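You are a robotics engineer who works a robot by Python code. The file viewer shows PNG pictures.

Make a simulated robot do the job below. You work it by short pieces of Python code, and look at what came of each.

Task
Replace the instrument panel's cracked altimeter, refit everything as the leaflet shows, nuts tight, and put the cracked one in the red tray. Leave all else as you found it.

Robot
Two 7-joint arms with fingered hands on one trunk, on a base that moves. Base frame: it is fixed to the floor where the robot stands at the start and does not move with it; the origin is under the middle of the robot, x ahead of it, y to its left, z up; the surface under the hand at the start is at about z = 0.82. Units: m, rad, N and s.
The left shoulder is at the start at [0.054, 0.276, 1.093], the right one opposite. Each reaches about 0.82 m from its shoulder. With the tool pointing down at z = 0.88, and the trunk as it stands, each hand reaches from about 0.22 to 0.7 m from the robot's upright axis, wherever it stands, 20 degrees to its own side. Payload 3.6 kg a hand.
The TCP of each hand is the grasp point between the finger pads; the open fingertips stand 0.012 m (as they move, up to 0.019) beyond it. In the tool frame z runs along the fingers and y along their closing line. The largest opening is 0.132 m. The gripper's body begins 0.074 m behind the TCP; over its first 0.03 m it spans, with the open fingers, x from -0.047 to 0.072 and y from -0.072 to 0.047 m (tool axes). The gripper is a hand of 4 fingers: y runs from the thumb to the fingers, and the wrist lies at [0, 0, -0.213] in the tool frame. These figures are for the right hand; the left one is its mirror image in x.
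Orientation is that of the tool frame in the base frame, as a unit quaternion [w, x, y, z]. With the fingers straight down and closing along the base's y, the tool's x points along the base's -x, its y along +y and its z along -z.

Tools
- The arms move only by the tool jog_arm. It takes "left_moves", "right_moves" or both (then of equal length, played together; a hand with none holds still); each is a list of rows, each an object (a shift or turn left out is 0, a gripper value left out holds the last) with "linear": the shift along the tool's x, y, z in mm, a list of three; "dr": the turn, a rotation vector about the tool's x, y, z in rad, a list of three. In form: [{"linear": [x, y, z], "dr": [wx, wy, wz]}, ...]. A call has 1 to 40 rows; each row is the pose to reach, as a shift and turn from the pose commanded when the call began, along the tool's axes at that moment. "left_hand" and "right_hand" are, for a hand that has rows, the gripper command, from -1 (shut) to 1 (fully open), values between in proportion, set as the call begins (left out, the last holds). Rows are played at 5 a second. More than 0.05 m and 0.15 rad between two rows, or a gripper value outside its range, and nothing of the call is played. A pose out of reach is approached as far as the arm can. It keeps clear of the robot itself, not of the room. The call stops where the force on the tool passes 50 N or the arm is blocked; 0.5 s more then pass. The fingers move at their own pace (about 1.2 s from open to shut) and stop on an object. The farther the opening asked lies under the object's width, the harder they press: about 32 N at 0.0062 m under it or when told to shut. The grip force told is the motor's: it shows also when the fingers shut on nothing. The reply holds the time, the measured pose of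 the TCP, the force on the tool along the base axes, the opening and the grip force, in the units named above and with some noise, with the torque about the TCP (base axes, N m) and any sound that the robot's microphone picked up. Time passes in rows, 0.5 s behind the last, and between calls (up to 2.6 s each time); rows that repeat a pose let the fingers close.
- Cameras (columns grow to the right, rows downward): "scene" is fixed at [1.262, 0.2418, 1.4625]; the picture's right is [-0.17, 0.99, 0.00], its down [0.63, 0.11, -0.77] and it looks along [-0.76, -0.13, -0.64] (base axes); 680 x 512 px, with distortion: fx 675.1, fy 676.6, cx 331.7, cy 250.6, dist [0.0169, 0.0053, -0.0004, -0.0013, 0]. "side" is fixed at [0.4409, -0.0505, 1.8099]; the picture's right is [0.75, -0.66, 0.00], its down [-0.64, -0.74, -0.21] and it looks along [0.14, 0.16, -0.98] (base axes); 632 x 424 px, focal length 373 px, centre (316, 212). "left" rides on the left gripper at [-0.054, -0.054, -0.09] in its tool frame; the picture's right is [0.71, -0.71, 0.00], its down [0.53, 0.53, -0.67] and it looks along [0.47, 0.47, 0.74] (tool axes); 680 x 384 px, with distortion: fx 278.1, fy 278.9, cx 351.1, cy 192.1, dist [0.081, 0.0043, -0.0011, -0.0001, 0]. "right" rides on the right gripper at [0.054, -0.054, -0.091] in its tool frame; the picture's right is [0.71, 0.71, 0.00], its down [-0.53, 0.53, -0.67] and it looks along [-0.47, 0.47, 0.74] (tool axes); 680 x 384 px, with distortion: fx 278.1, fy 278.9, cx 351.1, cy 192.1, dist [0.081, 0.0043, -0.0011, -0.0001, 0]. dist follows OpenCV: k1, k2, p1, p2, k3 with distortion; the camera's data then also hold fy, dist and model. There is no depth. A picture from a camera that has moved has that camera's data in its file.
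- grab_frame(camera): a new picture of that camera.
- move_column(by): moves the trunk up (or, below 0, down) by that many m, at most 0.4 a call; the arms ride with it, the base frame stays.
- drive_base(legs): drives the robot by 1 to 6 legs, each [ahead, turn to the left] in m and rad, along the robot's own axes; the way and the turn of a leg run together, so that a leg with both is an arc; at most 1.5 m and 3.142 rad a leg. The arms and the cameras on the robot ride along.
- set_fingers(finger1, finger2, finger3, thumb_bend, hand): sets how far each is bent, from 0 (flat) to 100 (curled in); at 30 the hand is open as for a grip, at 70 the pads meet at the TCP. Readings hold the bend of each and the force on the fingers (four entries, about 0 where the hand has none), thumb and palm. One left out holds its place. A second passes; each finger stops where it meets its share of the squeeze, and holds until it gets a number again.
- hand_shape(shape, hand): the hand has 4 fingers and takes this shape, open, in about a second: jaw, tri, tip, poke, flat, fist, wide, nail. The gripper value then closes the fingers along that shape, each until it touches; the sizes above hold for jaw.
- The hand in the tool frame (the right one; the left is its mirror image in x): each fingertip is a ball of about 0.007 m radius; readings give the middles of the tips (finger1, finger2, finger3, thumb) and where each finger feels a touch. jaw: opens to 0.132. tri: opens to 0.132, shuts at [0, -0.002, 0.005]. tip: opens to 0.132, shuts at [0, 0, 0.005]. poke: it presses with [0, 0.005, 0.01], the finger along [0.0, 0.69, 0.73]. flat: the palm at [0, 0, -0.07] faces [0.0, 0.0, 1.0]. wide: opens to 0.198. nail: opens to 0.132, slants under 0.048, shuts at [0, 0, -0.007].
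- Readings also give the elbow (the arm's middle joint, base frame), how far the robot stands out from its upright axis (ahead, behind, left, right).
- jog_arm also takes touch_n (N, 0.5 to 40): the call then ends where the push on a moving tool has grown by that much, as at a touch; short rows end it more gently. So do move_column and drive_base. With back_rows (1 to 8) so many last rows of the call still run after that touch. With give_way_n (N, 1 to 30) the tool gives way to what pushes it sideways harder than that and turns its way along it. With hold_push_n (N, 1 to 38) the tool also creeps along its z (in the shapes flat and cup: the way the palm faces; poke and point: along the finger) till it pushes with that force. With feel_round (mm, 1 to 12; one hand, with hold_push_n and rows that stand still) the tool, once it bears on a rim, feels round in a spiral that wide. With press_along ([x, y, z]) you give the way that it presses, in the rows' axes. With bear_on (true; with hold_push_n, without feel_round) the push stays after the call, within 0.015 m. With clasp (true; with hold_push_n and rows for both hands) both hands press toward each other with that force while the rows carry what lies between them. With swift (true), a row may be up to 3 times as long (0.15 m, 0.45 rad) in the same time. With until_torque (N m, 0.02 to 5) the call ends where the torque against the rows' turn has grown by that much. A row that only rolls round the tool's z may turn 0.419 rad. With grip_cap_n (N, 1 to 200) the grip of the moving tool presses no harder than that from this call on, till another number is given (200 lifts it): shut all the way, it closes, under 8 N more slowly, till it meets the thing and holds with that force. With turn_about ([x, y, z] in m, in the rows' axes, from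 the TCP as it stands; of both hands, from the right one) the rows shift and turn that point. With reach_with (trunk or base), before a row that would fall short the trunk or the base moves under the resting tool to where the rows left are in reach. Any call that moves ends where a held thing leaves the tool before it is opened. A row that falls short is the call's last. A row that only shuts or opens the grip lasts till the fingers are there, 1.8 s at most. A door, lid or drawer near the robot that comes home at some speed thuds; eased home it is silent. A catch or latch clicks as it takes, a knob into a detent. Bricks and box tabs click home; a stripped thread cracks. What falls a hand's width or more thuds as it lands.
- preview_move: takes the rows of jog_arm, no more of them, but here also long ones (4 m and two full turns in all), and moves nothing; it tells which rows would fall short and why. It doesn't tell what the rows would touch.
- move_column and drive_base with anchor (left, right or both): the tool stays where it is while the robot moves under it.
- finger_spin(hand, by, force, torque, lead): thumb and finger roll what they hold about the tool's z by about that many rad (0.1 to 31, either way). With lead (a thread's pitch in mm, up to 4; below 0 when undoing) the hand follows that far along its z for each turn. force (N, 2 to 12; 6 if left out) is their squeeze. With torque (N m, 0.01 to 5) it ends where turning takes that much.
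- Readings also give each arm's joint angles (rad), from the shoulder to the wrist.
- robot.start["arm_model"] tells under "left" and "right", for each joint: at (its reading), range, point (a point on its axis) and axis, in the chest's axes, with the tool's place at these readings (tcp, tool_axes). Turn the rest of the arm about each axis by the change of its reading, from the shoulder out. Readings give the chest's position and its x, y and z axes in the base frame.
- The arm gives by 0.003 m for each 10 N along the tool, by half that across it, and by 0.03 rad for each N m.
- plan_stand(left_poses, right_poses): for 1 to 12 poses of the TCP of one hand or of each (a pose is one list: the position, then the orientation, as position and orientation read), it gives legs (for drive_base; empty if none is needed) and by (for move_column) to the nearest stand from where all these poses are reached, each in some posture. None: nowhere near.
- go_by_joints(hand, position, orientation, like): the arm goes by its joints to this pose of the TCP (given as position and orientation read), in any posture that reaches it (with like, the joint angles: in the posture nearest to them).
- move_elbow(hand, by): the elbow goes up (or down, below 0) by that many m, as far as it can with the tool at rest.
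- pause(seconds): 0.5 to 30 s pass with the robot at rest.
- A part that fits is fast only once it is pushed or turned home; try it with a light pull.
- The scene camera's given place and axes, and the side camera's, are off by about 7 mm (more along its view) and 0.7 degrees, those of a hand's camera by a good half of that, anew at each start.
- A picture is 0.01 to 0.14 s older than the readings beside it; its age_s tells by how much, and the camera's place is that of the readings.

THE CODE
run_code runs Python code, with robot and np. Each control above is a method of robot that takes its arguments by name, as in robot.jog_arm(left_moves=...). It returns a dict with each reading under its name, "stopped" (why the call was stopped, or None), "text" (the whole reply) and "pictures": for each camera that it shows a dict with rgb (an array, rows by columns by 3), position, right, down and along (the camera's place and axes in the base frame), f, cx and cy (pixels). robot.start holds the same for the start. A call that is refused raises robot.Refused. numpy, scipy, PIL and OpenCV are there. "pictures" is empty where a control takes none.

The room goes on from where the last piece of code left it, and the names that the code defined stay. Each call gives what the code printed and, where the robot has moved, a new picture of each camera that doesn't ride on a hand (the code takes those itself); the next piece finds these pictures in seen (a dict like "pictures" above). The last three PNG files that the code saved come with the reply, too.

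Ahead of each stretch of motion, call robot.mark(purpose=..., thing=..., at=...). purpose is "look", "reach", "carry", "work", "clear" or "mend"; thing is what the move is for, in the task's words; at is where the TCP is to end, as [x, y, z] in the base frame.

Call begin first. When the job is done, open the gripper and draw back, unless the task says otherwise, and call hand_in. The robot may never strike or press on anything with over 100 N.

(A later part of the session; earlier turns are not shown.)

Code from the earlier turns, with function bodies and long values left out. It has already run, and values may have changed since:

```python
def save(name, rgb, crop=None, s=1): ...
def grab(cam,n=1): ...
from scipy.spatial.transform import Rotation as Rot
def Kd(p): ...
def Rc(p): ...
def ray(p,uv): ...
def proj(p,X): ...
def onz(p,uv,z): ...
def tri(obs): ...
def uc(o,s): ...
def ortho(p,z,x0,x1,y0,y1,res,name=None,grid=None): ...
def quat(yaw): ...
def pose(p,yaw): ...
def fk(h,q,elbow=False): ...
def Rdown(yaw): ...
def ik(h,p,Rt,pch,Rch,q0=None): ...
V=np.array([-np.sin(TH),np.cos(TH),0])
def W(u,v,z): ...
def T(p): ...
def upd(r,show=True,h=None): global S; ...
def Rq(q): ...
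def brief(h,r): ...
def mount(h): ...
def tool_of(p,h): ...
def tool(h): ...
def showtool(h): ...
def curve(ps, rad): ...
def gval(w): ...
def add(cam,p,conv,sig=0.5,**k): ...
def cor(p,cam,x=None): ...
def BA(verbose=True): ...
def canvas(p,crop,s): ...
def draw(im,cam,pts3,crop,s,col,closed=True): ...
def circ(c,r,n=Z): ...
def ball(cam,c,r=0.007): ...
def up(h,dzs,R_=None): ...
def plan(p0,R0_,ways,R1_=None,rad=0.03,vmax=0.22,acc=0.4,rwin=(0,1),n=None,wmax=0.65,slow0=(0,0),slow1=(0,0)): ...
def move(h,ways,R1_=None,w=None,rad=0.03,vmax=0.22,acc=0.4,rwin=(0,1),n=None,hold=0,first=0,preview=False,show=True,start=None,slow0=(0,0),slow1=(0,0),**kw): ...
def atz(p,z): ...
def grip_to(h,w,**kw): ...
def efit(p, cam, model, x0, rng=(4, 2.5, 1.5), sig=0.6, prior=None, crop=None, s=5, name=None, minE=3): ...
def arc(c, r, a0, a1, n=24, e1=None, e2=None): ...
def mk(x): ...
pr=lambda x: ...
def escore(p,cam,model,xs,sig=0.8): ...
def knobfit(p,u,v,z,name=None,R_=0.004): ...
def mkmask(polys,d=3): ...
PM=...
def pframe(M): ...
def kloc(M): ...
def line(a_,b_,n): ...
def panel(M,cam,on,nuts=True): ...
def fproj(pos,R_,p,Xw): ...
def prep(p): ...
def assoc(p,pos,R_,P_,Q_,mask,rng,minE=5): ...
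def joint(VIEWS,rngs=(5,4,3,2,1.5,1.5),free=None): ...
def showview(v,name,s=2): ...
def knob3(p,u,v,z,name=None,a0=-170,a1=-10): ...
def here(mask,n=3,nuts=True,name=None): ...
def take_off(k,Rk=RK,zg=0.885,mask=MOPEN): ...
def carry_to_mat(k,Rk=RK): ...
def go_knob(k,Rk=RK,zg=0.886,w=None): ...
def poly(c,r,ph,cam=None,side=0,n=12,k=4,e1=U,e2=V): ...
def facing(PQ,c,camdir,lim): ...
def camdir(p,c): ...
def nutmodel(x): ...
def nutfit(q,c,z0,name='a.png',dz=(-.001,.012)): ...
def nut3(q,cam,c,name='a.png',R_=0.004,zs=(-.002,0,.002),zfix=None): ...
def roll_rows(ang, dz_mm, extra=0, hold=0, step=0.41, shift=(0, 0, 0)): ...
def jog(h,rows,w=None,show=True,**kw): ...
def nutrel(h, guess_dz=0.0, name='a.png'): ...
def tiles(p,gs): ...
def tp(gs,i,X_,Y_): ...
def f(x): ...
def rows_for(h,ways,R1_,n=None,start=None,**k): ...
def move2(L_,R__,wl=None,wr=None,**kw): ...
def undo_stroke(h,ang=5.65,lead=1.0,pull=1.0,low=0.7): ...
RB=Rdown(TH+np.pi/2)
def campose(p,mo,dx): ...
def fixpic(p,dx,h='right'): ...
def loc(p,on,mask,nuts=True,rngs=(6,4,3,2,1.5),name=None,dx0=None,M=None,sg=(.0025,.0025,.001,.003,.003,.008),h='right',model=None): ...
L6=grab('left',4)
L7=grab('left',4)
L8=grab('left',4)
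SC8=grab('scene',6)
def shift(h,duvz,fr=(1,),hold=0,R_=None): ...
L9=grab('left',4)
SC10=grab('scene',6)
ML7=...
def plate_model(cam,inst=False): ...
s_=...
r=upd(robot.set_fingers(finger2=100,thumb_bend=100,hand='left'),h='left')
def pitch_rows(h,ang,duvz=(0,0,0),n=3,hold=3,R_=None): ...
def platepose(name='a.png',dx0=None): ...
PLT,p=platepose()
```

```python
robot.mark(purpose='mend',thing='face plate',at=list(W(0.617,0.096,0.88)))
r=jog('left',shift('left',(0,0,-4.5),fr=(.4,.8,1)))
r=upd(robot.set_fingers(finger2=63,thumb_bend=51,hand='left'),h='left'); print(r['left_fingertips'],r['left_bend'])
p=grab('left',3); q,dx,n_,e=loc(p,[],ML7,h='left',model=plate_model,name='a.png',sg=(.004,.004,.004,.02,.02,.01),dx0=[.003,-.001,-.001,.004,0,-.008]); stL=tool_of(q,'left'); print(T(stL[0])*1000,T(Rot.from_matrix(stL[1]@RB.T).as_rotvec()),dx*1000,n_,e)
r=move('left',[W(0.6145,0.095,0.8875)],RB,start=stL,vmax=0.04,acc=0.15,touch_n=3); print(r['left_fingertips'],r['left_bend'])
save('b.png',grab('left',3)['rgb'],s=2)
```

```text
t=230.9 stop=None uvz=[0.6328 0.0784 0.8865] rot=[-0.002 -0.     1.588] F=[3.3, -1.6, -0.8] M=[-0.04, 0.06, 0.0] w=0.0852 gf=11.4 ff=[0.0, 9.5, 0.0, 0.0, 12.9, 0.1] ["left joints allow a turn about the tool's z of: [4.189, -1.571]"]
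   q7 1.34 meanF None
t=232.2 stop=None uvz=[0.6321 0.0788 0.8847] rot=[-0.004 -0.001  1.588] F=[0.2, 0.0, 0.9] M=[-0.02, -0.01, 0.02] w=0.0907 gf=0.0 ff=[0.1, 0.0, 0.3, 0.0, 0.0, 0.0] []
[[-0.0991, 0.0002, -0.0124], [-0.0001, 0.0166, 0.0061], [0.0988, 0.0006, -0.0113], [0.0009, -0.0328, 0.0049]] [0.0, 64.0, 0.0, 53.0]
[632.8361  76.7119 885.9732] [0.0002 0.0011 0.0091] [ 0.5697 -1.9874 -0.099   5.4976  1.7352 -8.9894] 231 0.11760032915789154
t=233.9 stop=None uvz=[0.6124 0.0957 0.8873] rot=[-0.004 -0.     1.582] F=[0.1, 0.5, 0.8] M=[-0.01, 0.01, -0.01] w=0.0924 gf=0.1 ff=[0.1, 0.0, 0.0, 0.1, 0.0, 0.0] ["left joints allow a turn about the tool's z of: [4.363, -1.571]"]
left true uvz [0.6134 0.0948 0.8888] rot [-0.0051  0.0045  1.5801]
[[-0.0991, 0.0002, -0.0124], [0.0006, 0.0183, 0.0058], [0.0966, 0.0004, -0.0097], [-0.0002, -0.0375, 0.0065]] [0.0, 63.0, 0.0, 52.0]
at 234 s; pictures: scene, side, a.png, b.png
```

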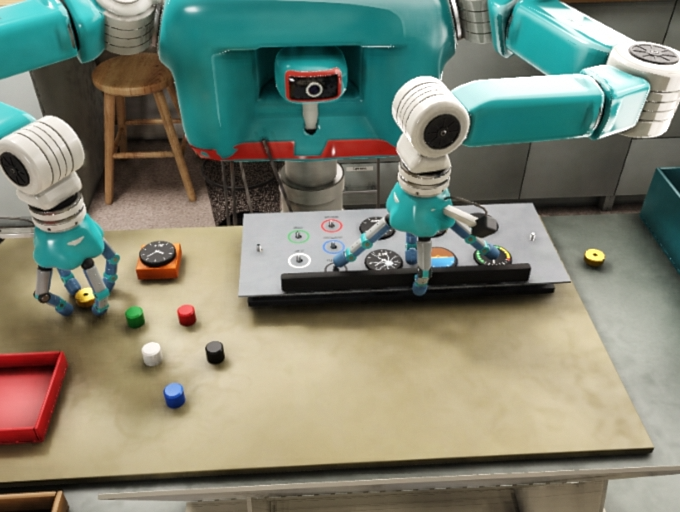

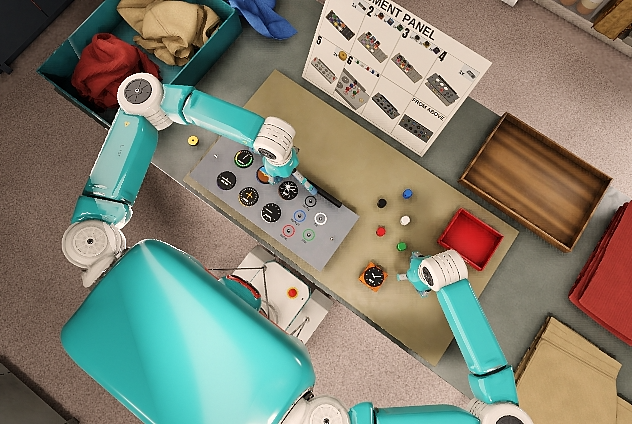

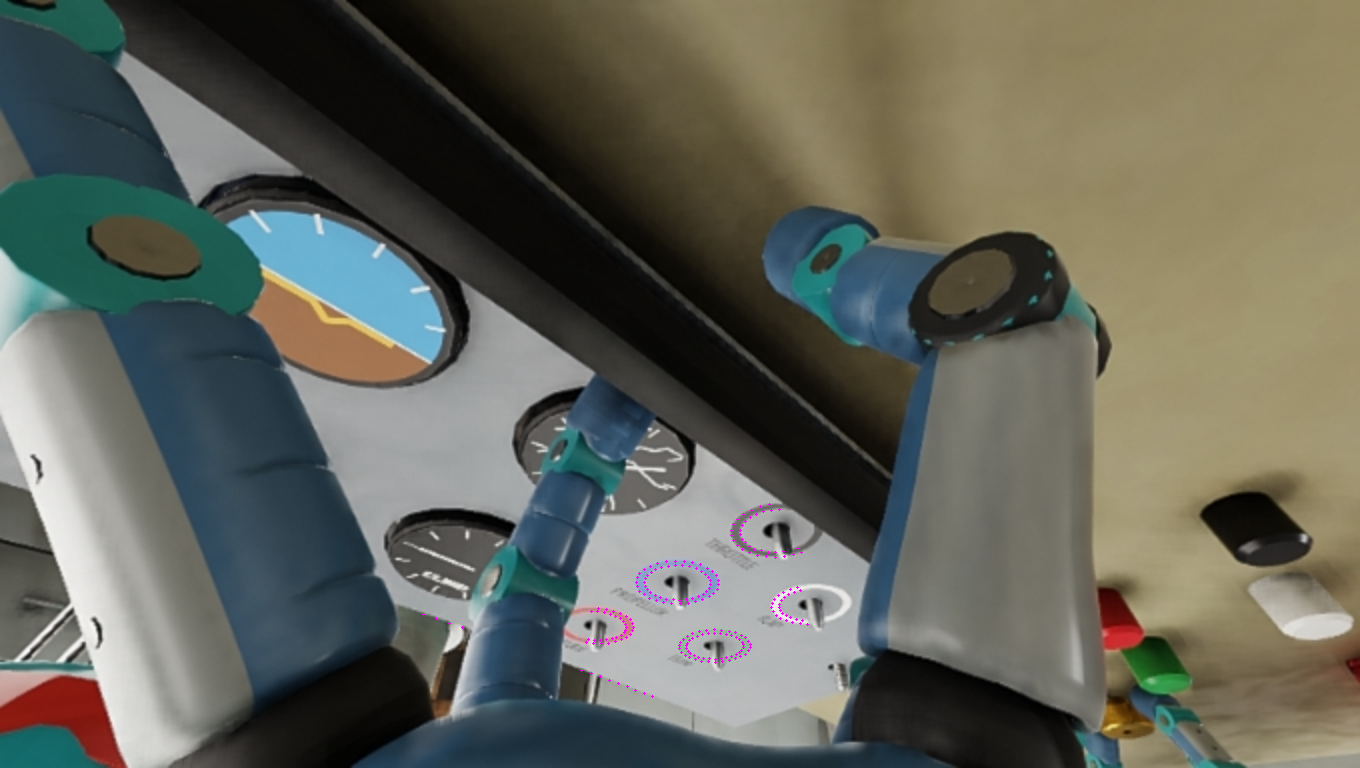

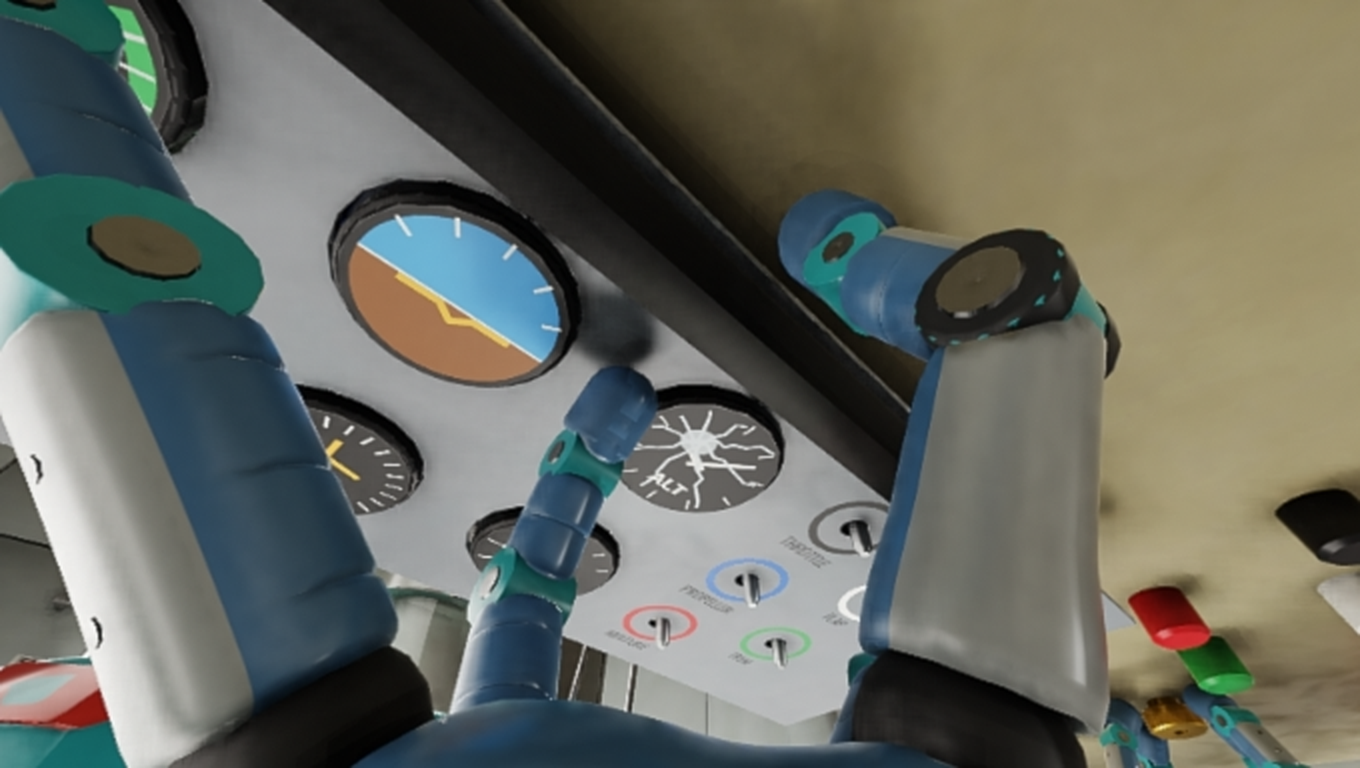

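```python
r=upd(robot.set_fingers(finger1=8,finger3=8,finger2=69,thumb_bend=53,hand='left'),h='left'); print(r['left_fingertips'],r['left_bend'])
r=jog('left',shift('left',(0,0,-12),fr=np.arange(1,9)/8),touch_n=1.5); showtool('left'); print(r['left_fingertips'],r['left_bend'],r.get('left_touch'))
ML10=mkmask([[(0,0),(200,0),(200,100),(330,230),(320,340),(420,560),(440,768),(100,768),(0,350)],[(450,768),(470,590),(545,450),(600,340),(700,360),(690,420),(610,520),(580,620),(560,768)],[(700,260),(780,180),(1060,220),(1130,330),(1110,768),(825,768),(830,430),(720,330)],[(400,700),(900,700),(900,768),(400,768)],[(230,0),(520,0),(940,420),(900,540)]],2)
p=grab('left',3); q,dx,n_,e=loc(p,[],ML10,h='left',model=plate_model,name='a.png',sg=(.004,.004,.004,.02,.02,.01),dx0=[.001,-.002,-.001,.004,0,-.008]); stL=tool_of(q,'left'); print(T(stL[0])*1000,T(Rot.from_matrix(stL[1]@RB.T).as_rotvec()),dx*1000,n_,e)
save('b.png',grab('scene',4)['rgb'],(320,200,520,310),6)
```

```text
t=234.8 stop=None uvz=[0.6125 0.0955 0.8874] rot=[-0.004 -0.     1.581] F=[-0.1, -0.4, 0.2] M=[0.02, 0.0, 0.03] w=0.0875 gf=0.1 ff=[0.0, 0.0, 0.1, 0.0, 0.0, 0.0] []
[[-0.0958, 0.0003, -0.0081], [0.0004, 0.0094, 0.0051], [0.0964, -0.0001, -0.0094], [-0.0004, -0.0345, 0.0057]] [6.0, 69.0, 5.0, 53.0]
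t=236.7 stop=stopped in row 7 (left hand): the force on the tool changed by as much as was asked; the commanded pose now lies on the row's line, as far along as the tool got uvz=[0.6128 0.096  0.8811] rot=[-0.004 -0.     1.581] F=[-0.4, 0.7, 0.7] M=[-0.03, -0.01, -0.01] w=0.0879 gf=0.4 ff=[0.0, 0.6, 0.1, 0.1, 0.0, 0.1] ["left joints allow a turn about the tool's z of: [4.363, -1.571]", "stopped in row 7 (left hand): the force on the tool changed by as much as was asked; the commanded pose now lies on the row's line, as far along as the tool got"]
   q7 1.368 meanF None
left true uvz [0.6139 0.0951 0.8815] rot [-0.0037  0.002   1.579 ]
[[-0.0962, 0.0002, -0.0077], [0.0004, 0.0076, 0.0049], [0.0964, -0.0001, -0.0094], [-0.0004, -0.0345, 0.0057]] [5.0, 69.0, 5.0, 53.0] [None, [-0.0012, 0.0075, 0.013], None, None]
[614.9747  94.7749 880.5964] [0.0006 0.0013 0.0017] [ 1.569  -1.0914 -0.7605  4.369   1.5047 -6.5586] 206 0.11451370768100465
at 237 s; pictures: scene, side, a.png, b.png
```

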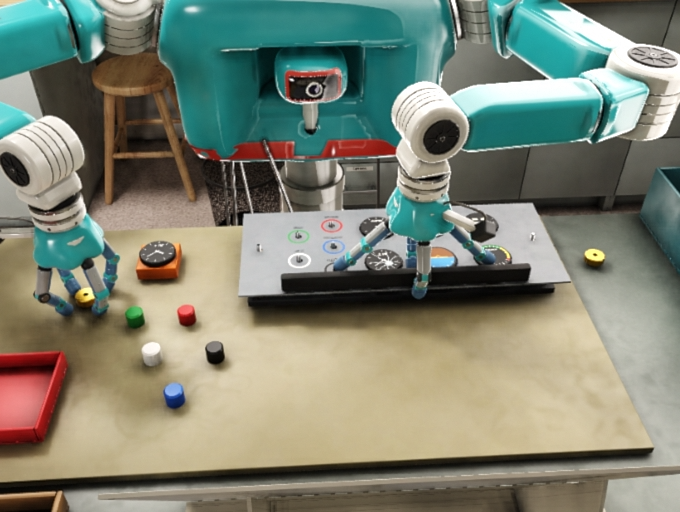

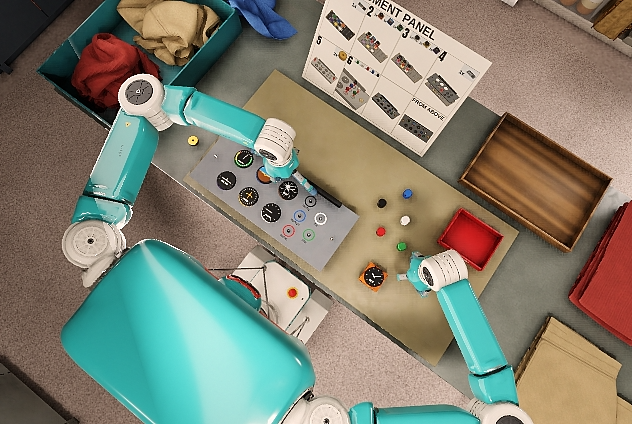

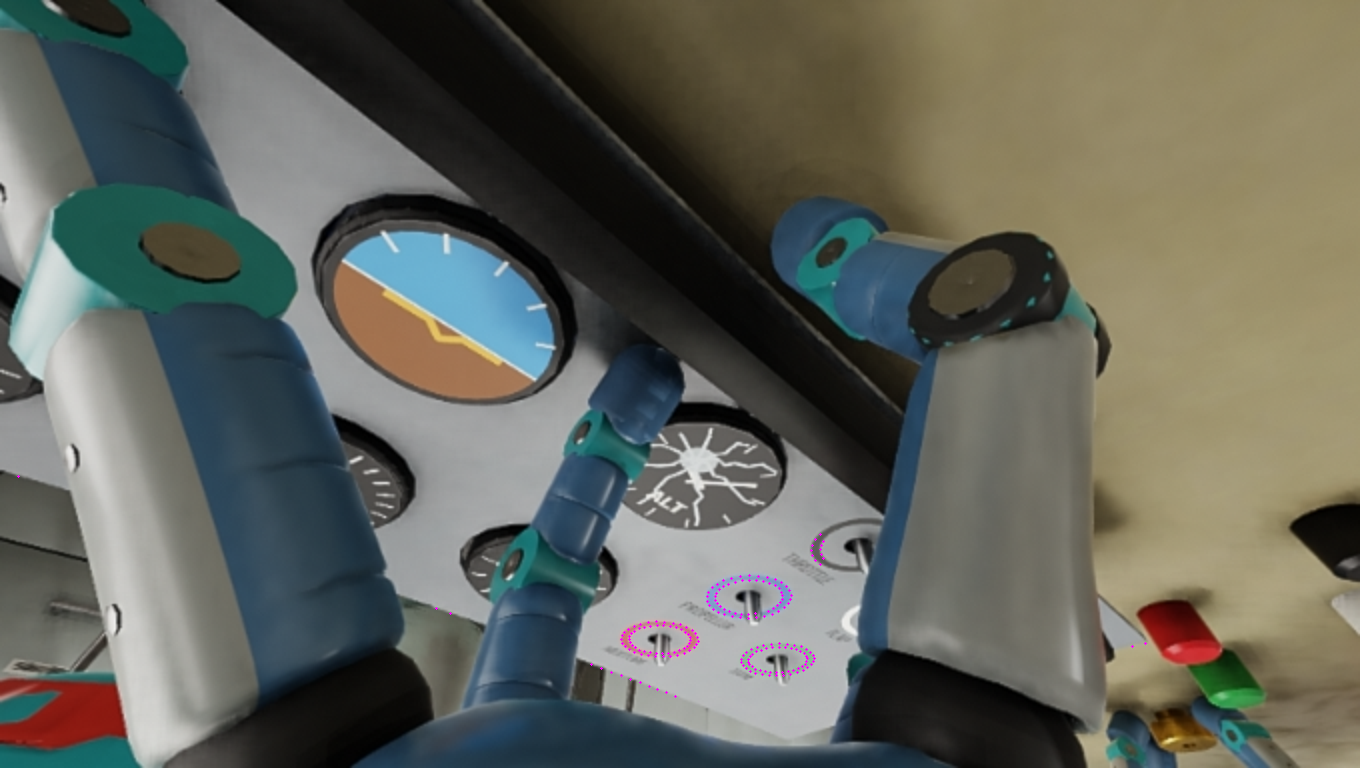

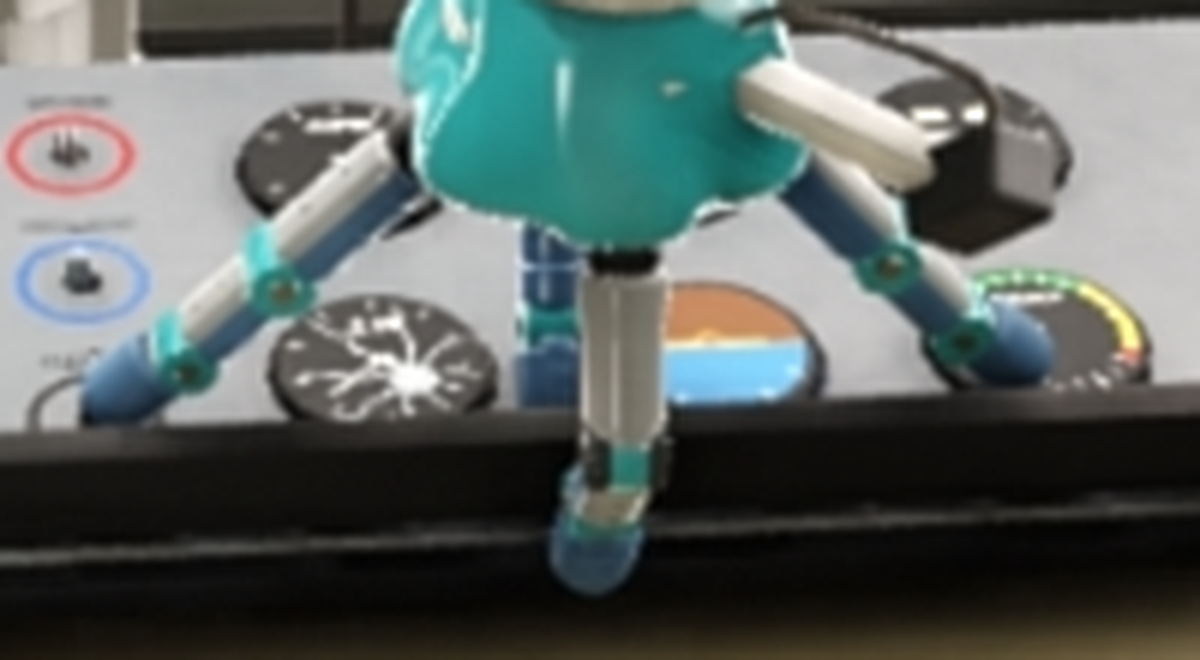

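```python
r=upd(robot.set_fingers(finger1=10.5,finger3=10.5,thumb_bend=56,hand='left'),h='left'); print(r['left_fingertips'],r['left_bend'])
r=jog('left',shift('left',(7,0,0.4),fr=np.arange(1,8)/7),touch_n=1.5); showtool('left'); print(r['left_fingertips'],r['left_bend'],r.get('left_touch'))
p=grab('left',3); q,dx,n_,e=loc(p,[],ML10,h='left',model=plate_model,name='a.png',sg=(.004,.004,.004,.02,.02,.01),dx0=[.001,-.002,-.001,.004,0,-.008]); stL=tool_of(q,'left'); print(T(stL[0])*1000,T(Rot.from_matrix(stL[1]@RB.T).as_rotvec()),dx*1000,n_,e)
```

```text
t=237.8 stop=None uvz=[0.6118 0.0961 0.8809] rot=[-0.004 -0.     1.581] F=[-0.7, 0.7, 0.5] M=[0.03, -0.02, -0.05] w=0.085 gf=0.4 ff=[0.0, 0.1, 0.0, 0.1, 0.0, 0.0] []
[[-0.0938, -0.0008, -0.008], [0.0004, 0.0076, 0.0049], [0.0935, -0.0011, -0.0072], [-0.0003, -0.0298, 0.0058]] [7.0, 69.0, 7.0, 56.0]
t=239.6 stop=stopped in row 7 (left hand): the force on the tool changed by as much as was asked; the commanded pose now lies on the row's line, as far along as the tool got uvz=[0.6165 0.0967 0.8805] rot=[-0.002 -0.002  1.581] F=[-0.3, 0.2, 1.4] M=[0.03, 0.02, -0.03] w=0.083 gf=1.0 ff=[0.2, 1.3, 0.5, 0.0, 0.0, 0.0] ["left joints allow a turn about the tool's z of: [4.363, -1.571]", "stopped in row 7 (left hand): the force on the tool changed by as much as was asked; the commanded pose now lies on the row's line, as far along as the tool got"]
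   q7 1.356 meanF None
left true uvz [0.6187 0.0958 0.882 ] rot [-0.0061 -0.0002  1.58  ]
[[-0.0928, 0.0003, -0.0062], [0.0004, 0.0076, 0.0049], [0.0964, -0.0002, -0.0095], [-0.0003, -0.0298, 0.0058]] [10.0, 69.0, 4.0, 56.0] [None, [-0.0008, 0.0067, 0.0134], [0.0961, -0.006, -0.0101], None]
[616.9087  95.8025 880.4829] [ 0.0008 -0.0003  0.0015] [-1.128  -0.9141 -1.3851  5.4079  2.8351 -7.6794] 208 0.11074257250544328
at 240 s; pictures: scene, side, a.png
```

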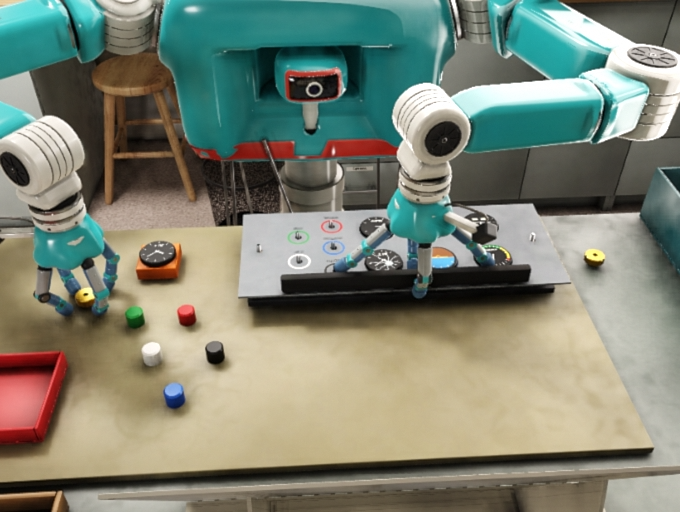

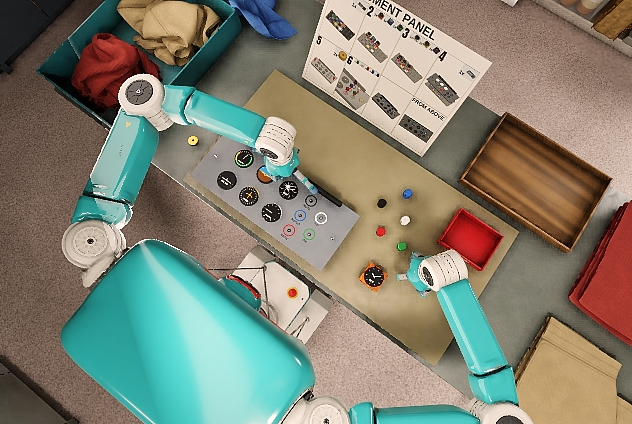

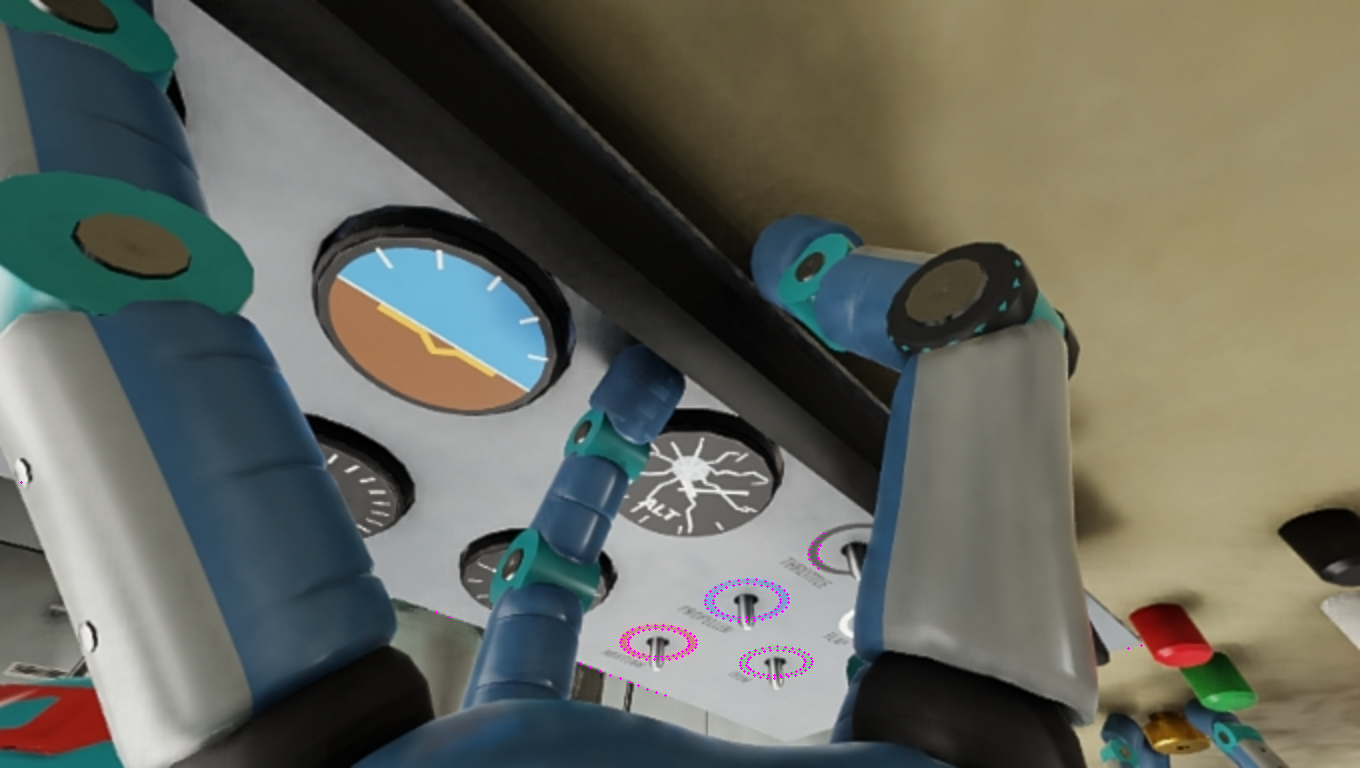

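```python
r=upd(robot.set_fingers(finger1=13,finger3=13,hand='left'),h='left'); print(r['left_fingertips'],r['left_bend'],r.get('left_touch'))
r=upd(robot.set_fingers(thumb_bend=100,hand='left'),h='left'); print(r['left_fingertips'],r['left_bend'],r.get('left_touch'))
p=grab('left',3); q,dx,n_,e=loc(p,[],ML10,h='left',model=plate_model,name='a.png',sg=(.004,.004,.004,.02,.02,.01),dx0=[.001,-.002,-.001,.004,0,-.008]); stL=tool_of(q,'left'); print(T(stL[0])*1000,T(Rot.from_matrix(stL[1]@RB.T).as_rotvec()),dx*1000,n_,e)
```

```text
t=240.5 stop=None uvz=[0.6165 0.0967 0.8803] rot=[-0.004 -0.     1.581] F=[-0.6, -0.2, 1.6] M=[0.02, 0.04, -0.04] w=0.0806 gf=1.2 ff=[0.3, 1.3, 0.8, 0.0, 0.0, 0.1] []
[[-0.0895, 0.0004, -0.0048], [0.0004, 0.0076, 0.0049], [0.0941, 0.0, -0.0081], [-0.0003, -0.0298, 0.0058]] [13.0, 69.0, 7.0, 56.0] [[-0.089, -0.006, -0.0076], [-0.0009, 0.0066, 0.0127], [0.0928, -0.0059, -0.0092], None]
t=241.8 stop=None uvz=[0.6173 0.0964 0.8799] rot=[-0.006 -0.007  1.577] F=[2.3, -0.4, -0.9] M=[0.09, -0.13, -0.11] w=0.0774 gf=27.8 ff=[12.0, 3.6, 12.4, 0.0, 28.3, 0.1] []
[[-0.0895, 0.0004, -0.0048], [-0.0002, 0.0088, 0.0051], [0.0947, 0.0002, -0.0084], [0.0, -0.0184, 0.0053]] [13.0, 69.0, 6.0, 63.0] [[-0.0887, -0.0044, -0.0066], [0.0004, 0.0083, 0.0116], [0.0931, -0.0037, -0.0088], [0.0007, -0.0164, 0.0054]]
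[619.2749  95.8077 880.0635] [ 0.0033 -0.0388  0.0002] [ -2.6576  -1.3983   1.3368   4.763  -32.2286  -5.2824] 202 0.1180605789196489
at 242 s; pictures: scene, side, a.png
```

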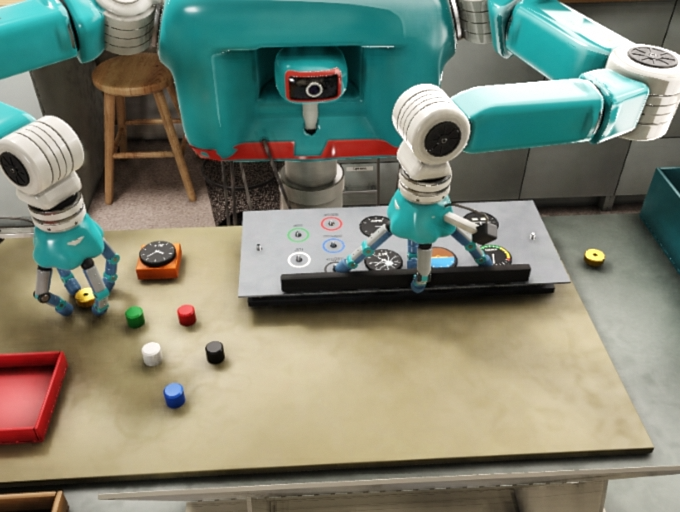

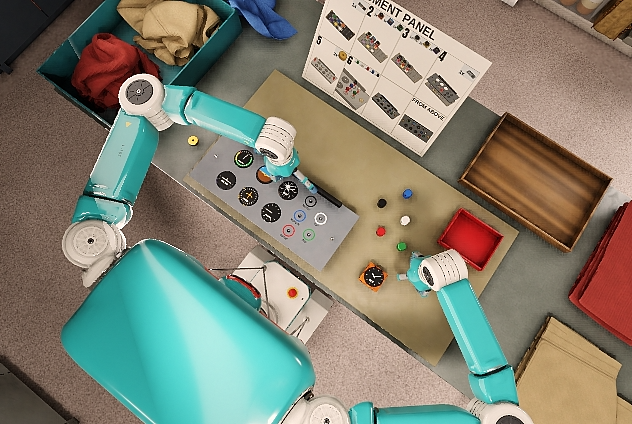

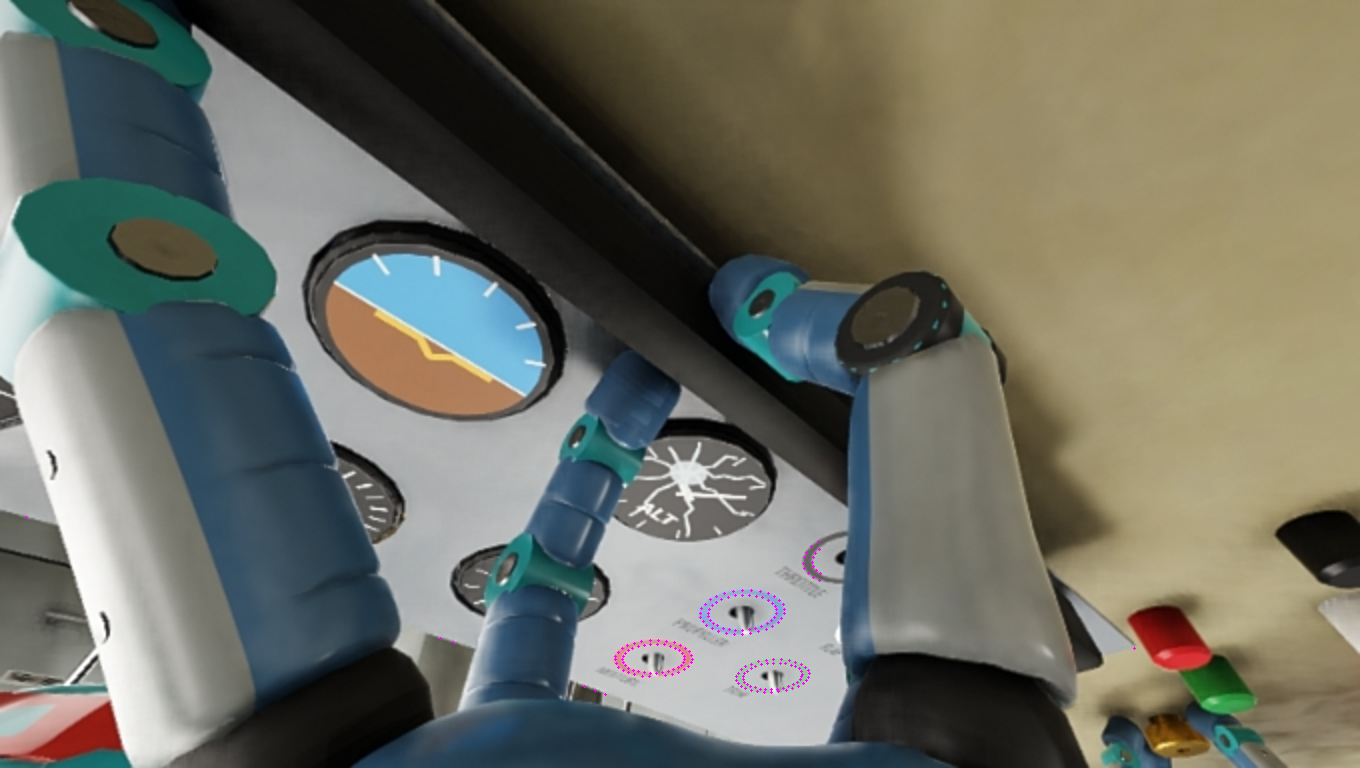

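```python
robot.mark(purpose='carry',thing='face plate',at=list(W(0.81,0.17,0.85)))
PLT=stL; SCa=grab('scene',6); SDa=grab('side',6); La=grab('left',4)
r=jog('left',pitch_rows('left',-0.028,(0.5,0,5),n=4,hold=2),touch_n=12); showtool('left'); print(r['left_fingertips'],r['left_bend'],r.get('left_touch'))
ML7=ML10
PLT,p=platepose()
save('b.png',grab('scene',6)['rgb'],(225,175,585,315),4)
```

```text
t=243.2 stop=None uvz=[0.6183 0.0966 0.885 ] rot=[-0.019 -0.031  1.578] F=[0.4, 0.4, -3.0] M=[0.14, -0.08, -0.01] w=0.0778 gf=30.6 ff=[14.2, 5.5, 13.8, 0.0, 27.8, 0.0] ["left joints allow a turn about the tool's z of: [4.363, -1.571]"]
   q7 1.372 meanF [0.17, 0.03, -3.46]
left true uvz [0.6187 0.0963 0.8847] rot [-0.0167 -0.0287  1.5777]
[[-0.0901, 0.0, -0.0053], [-0.0006, 0.0107, 0.0044], [0.0947, 0.0002, -0.0084], [0.0003, -0.0182, 0.0054]] [13.0, 68.0, 7.0, 62.0] [[-0.0918, -0.0035, -0.0058], [-0.0019, 0.0091, 0.0113], [0.0953, -0.0037, -0.0084], [-0.0001, -0.0153, 0.005]]
  hand in plate frame [619.5055  95.5869 879.7251] [-0.0048 -0.0652  0.0006] plate tilt [0.0055 0.0353 0.0065] 197 0.11
at 243 s; pictures: scene, side, a.png, b.png
```

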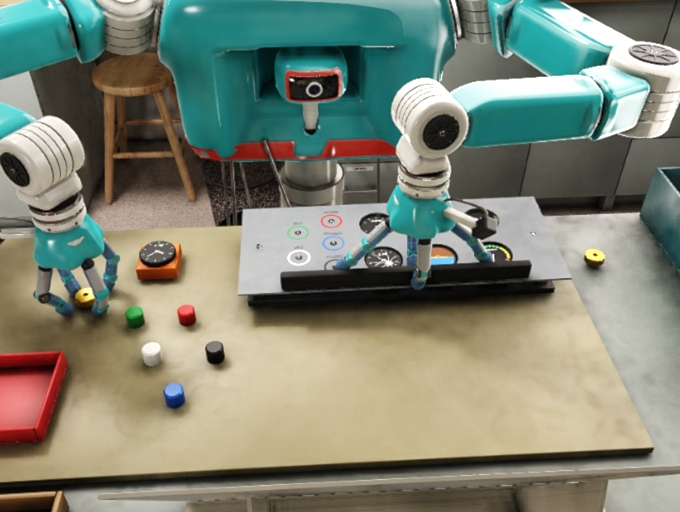

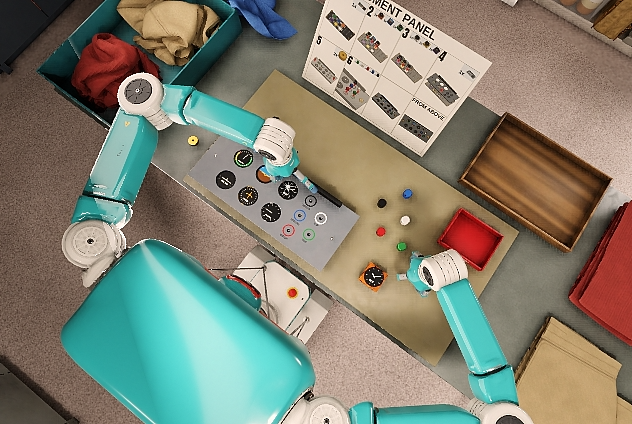

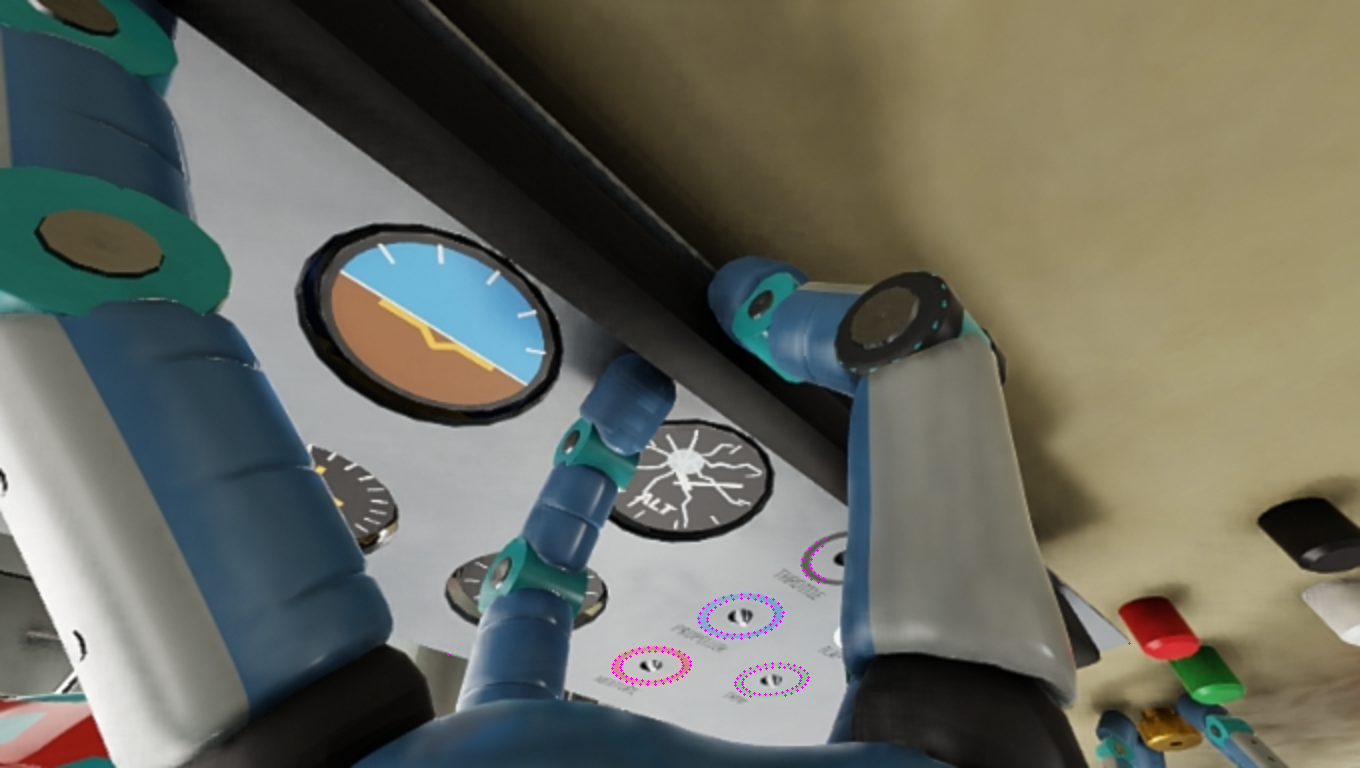

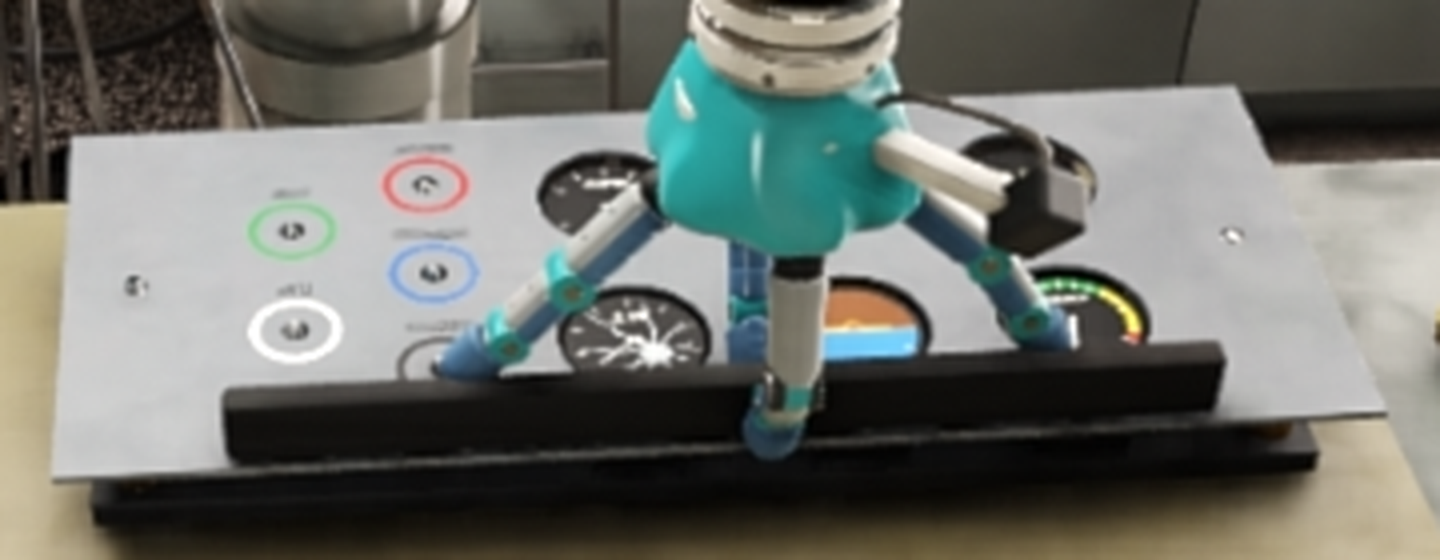

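```python
Lb=p; SCb=grab('scene',6)
r=jog('left',pitch_rows('left',-0.03,(0,0,24),n=6,hold=0),touch_n=6); showtool('left'); print(r['left_fingertips'],r['left_bend'],r.get('left_touch'))
PLT,p=platepose(); Lc=p; SCc=grab('scene',6)
save('b.png',SCc['rgb'],(225,165,585,315),4)
p0,R0_=tool('left')
for tg in (W(0.805,0.17,0.90),W(0.805,0.19,0.85)): move('left',[tg],R0_,preview=True)
```

```text
t=244.9 stop=None uvz=[0.619  0.0963 0.9099] rot=[-0.038 -0.06   1.578] F=[0.0, -0.6, -3.5] M=[0.09, -0.12, -0.02] w=0.0775 gf=30.1 ff=[14.7, 3.9, 13.9, 0.0, 27.2, 0.0] ["left joints allow a turn about the tool's z of: [4.363, -1.571]"]
   q7 1.388 meanF None
left true uvz [0.6203 0.0959 0.9108] rot [-0.0383 -0.0577  1.5768]
[[-0.0899, -0.0002, -0.005], [-0.0008, 0.009, 0.0045], [0.0947, 0.0002, -0.0084], [0.0001, -0.0193, 0.0053]] [12.0, 69.0, 6.0, 62.0] [[-0.0901, -0.0033, -0.0058], [0.0, 0.0079, 0.0121], [0.0955, -0.004, -0.0091], [0.0006, -0.0154, 0.0052]]
  hand in plate frame [619.4429  95.6024 880.1118] [ 0.0044 -0.056  -0.    ] plate tilt [-0.0061 -0.0063  0.0064] 198 0.12
8 every row is in reach
left fingertips at the last pose, as now bent (base frame): [[0.723, 0.433, 0.902], [0.735, 0.343, 0.893], [0.765, 0.253, 0.907], [0.763, 0.35, 0.895]]
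8 every row is in reach
left fingertips at the last pose, as now bent (base frame): [[0.718, 0.452, 0.852], [0.731, 0.363, 0.843], [0.761, 0.272, 0.857], [0.758, 0.369, 0.845]]
at 245 s; pictures: scene, side, a.png, b.png
```

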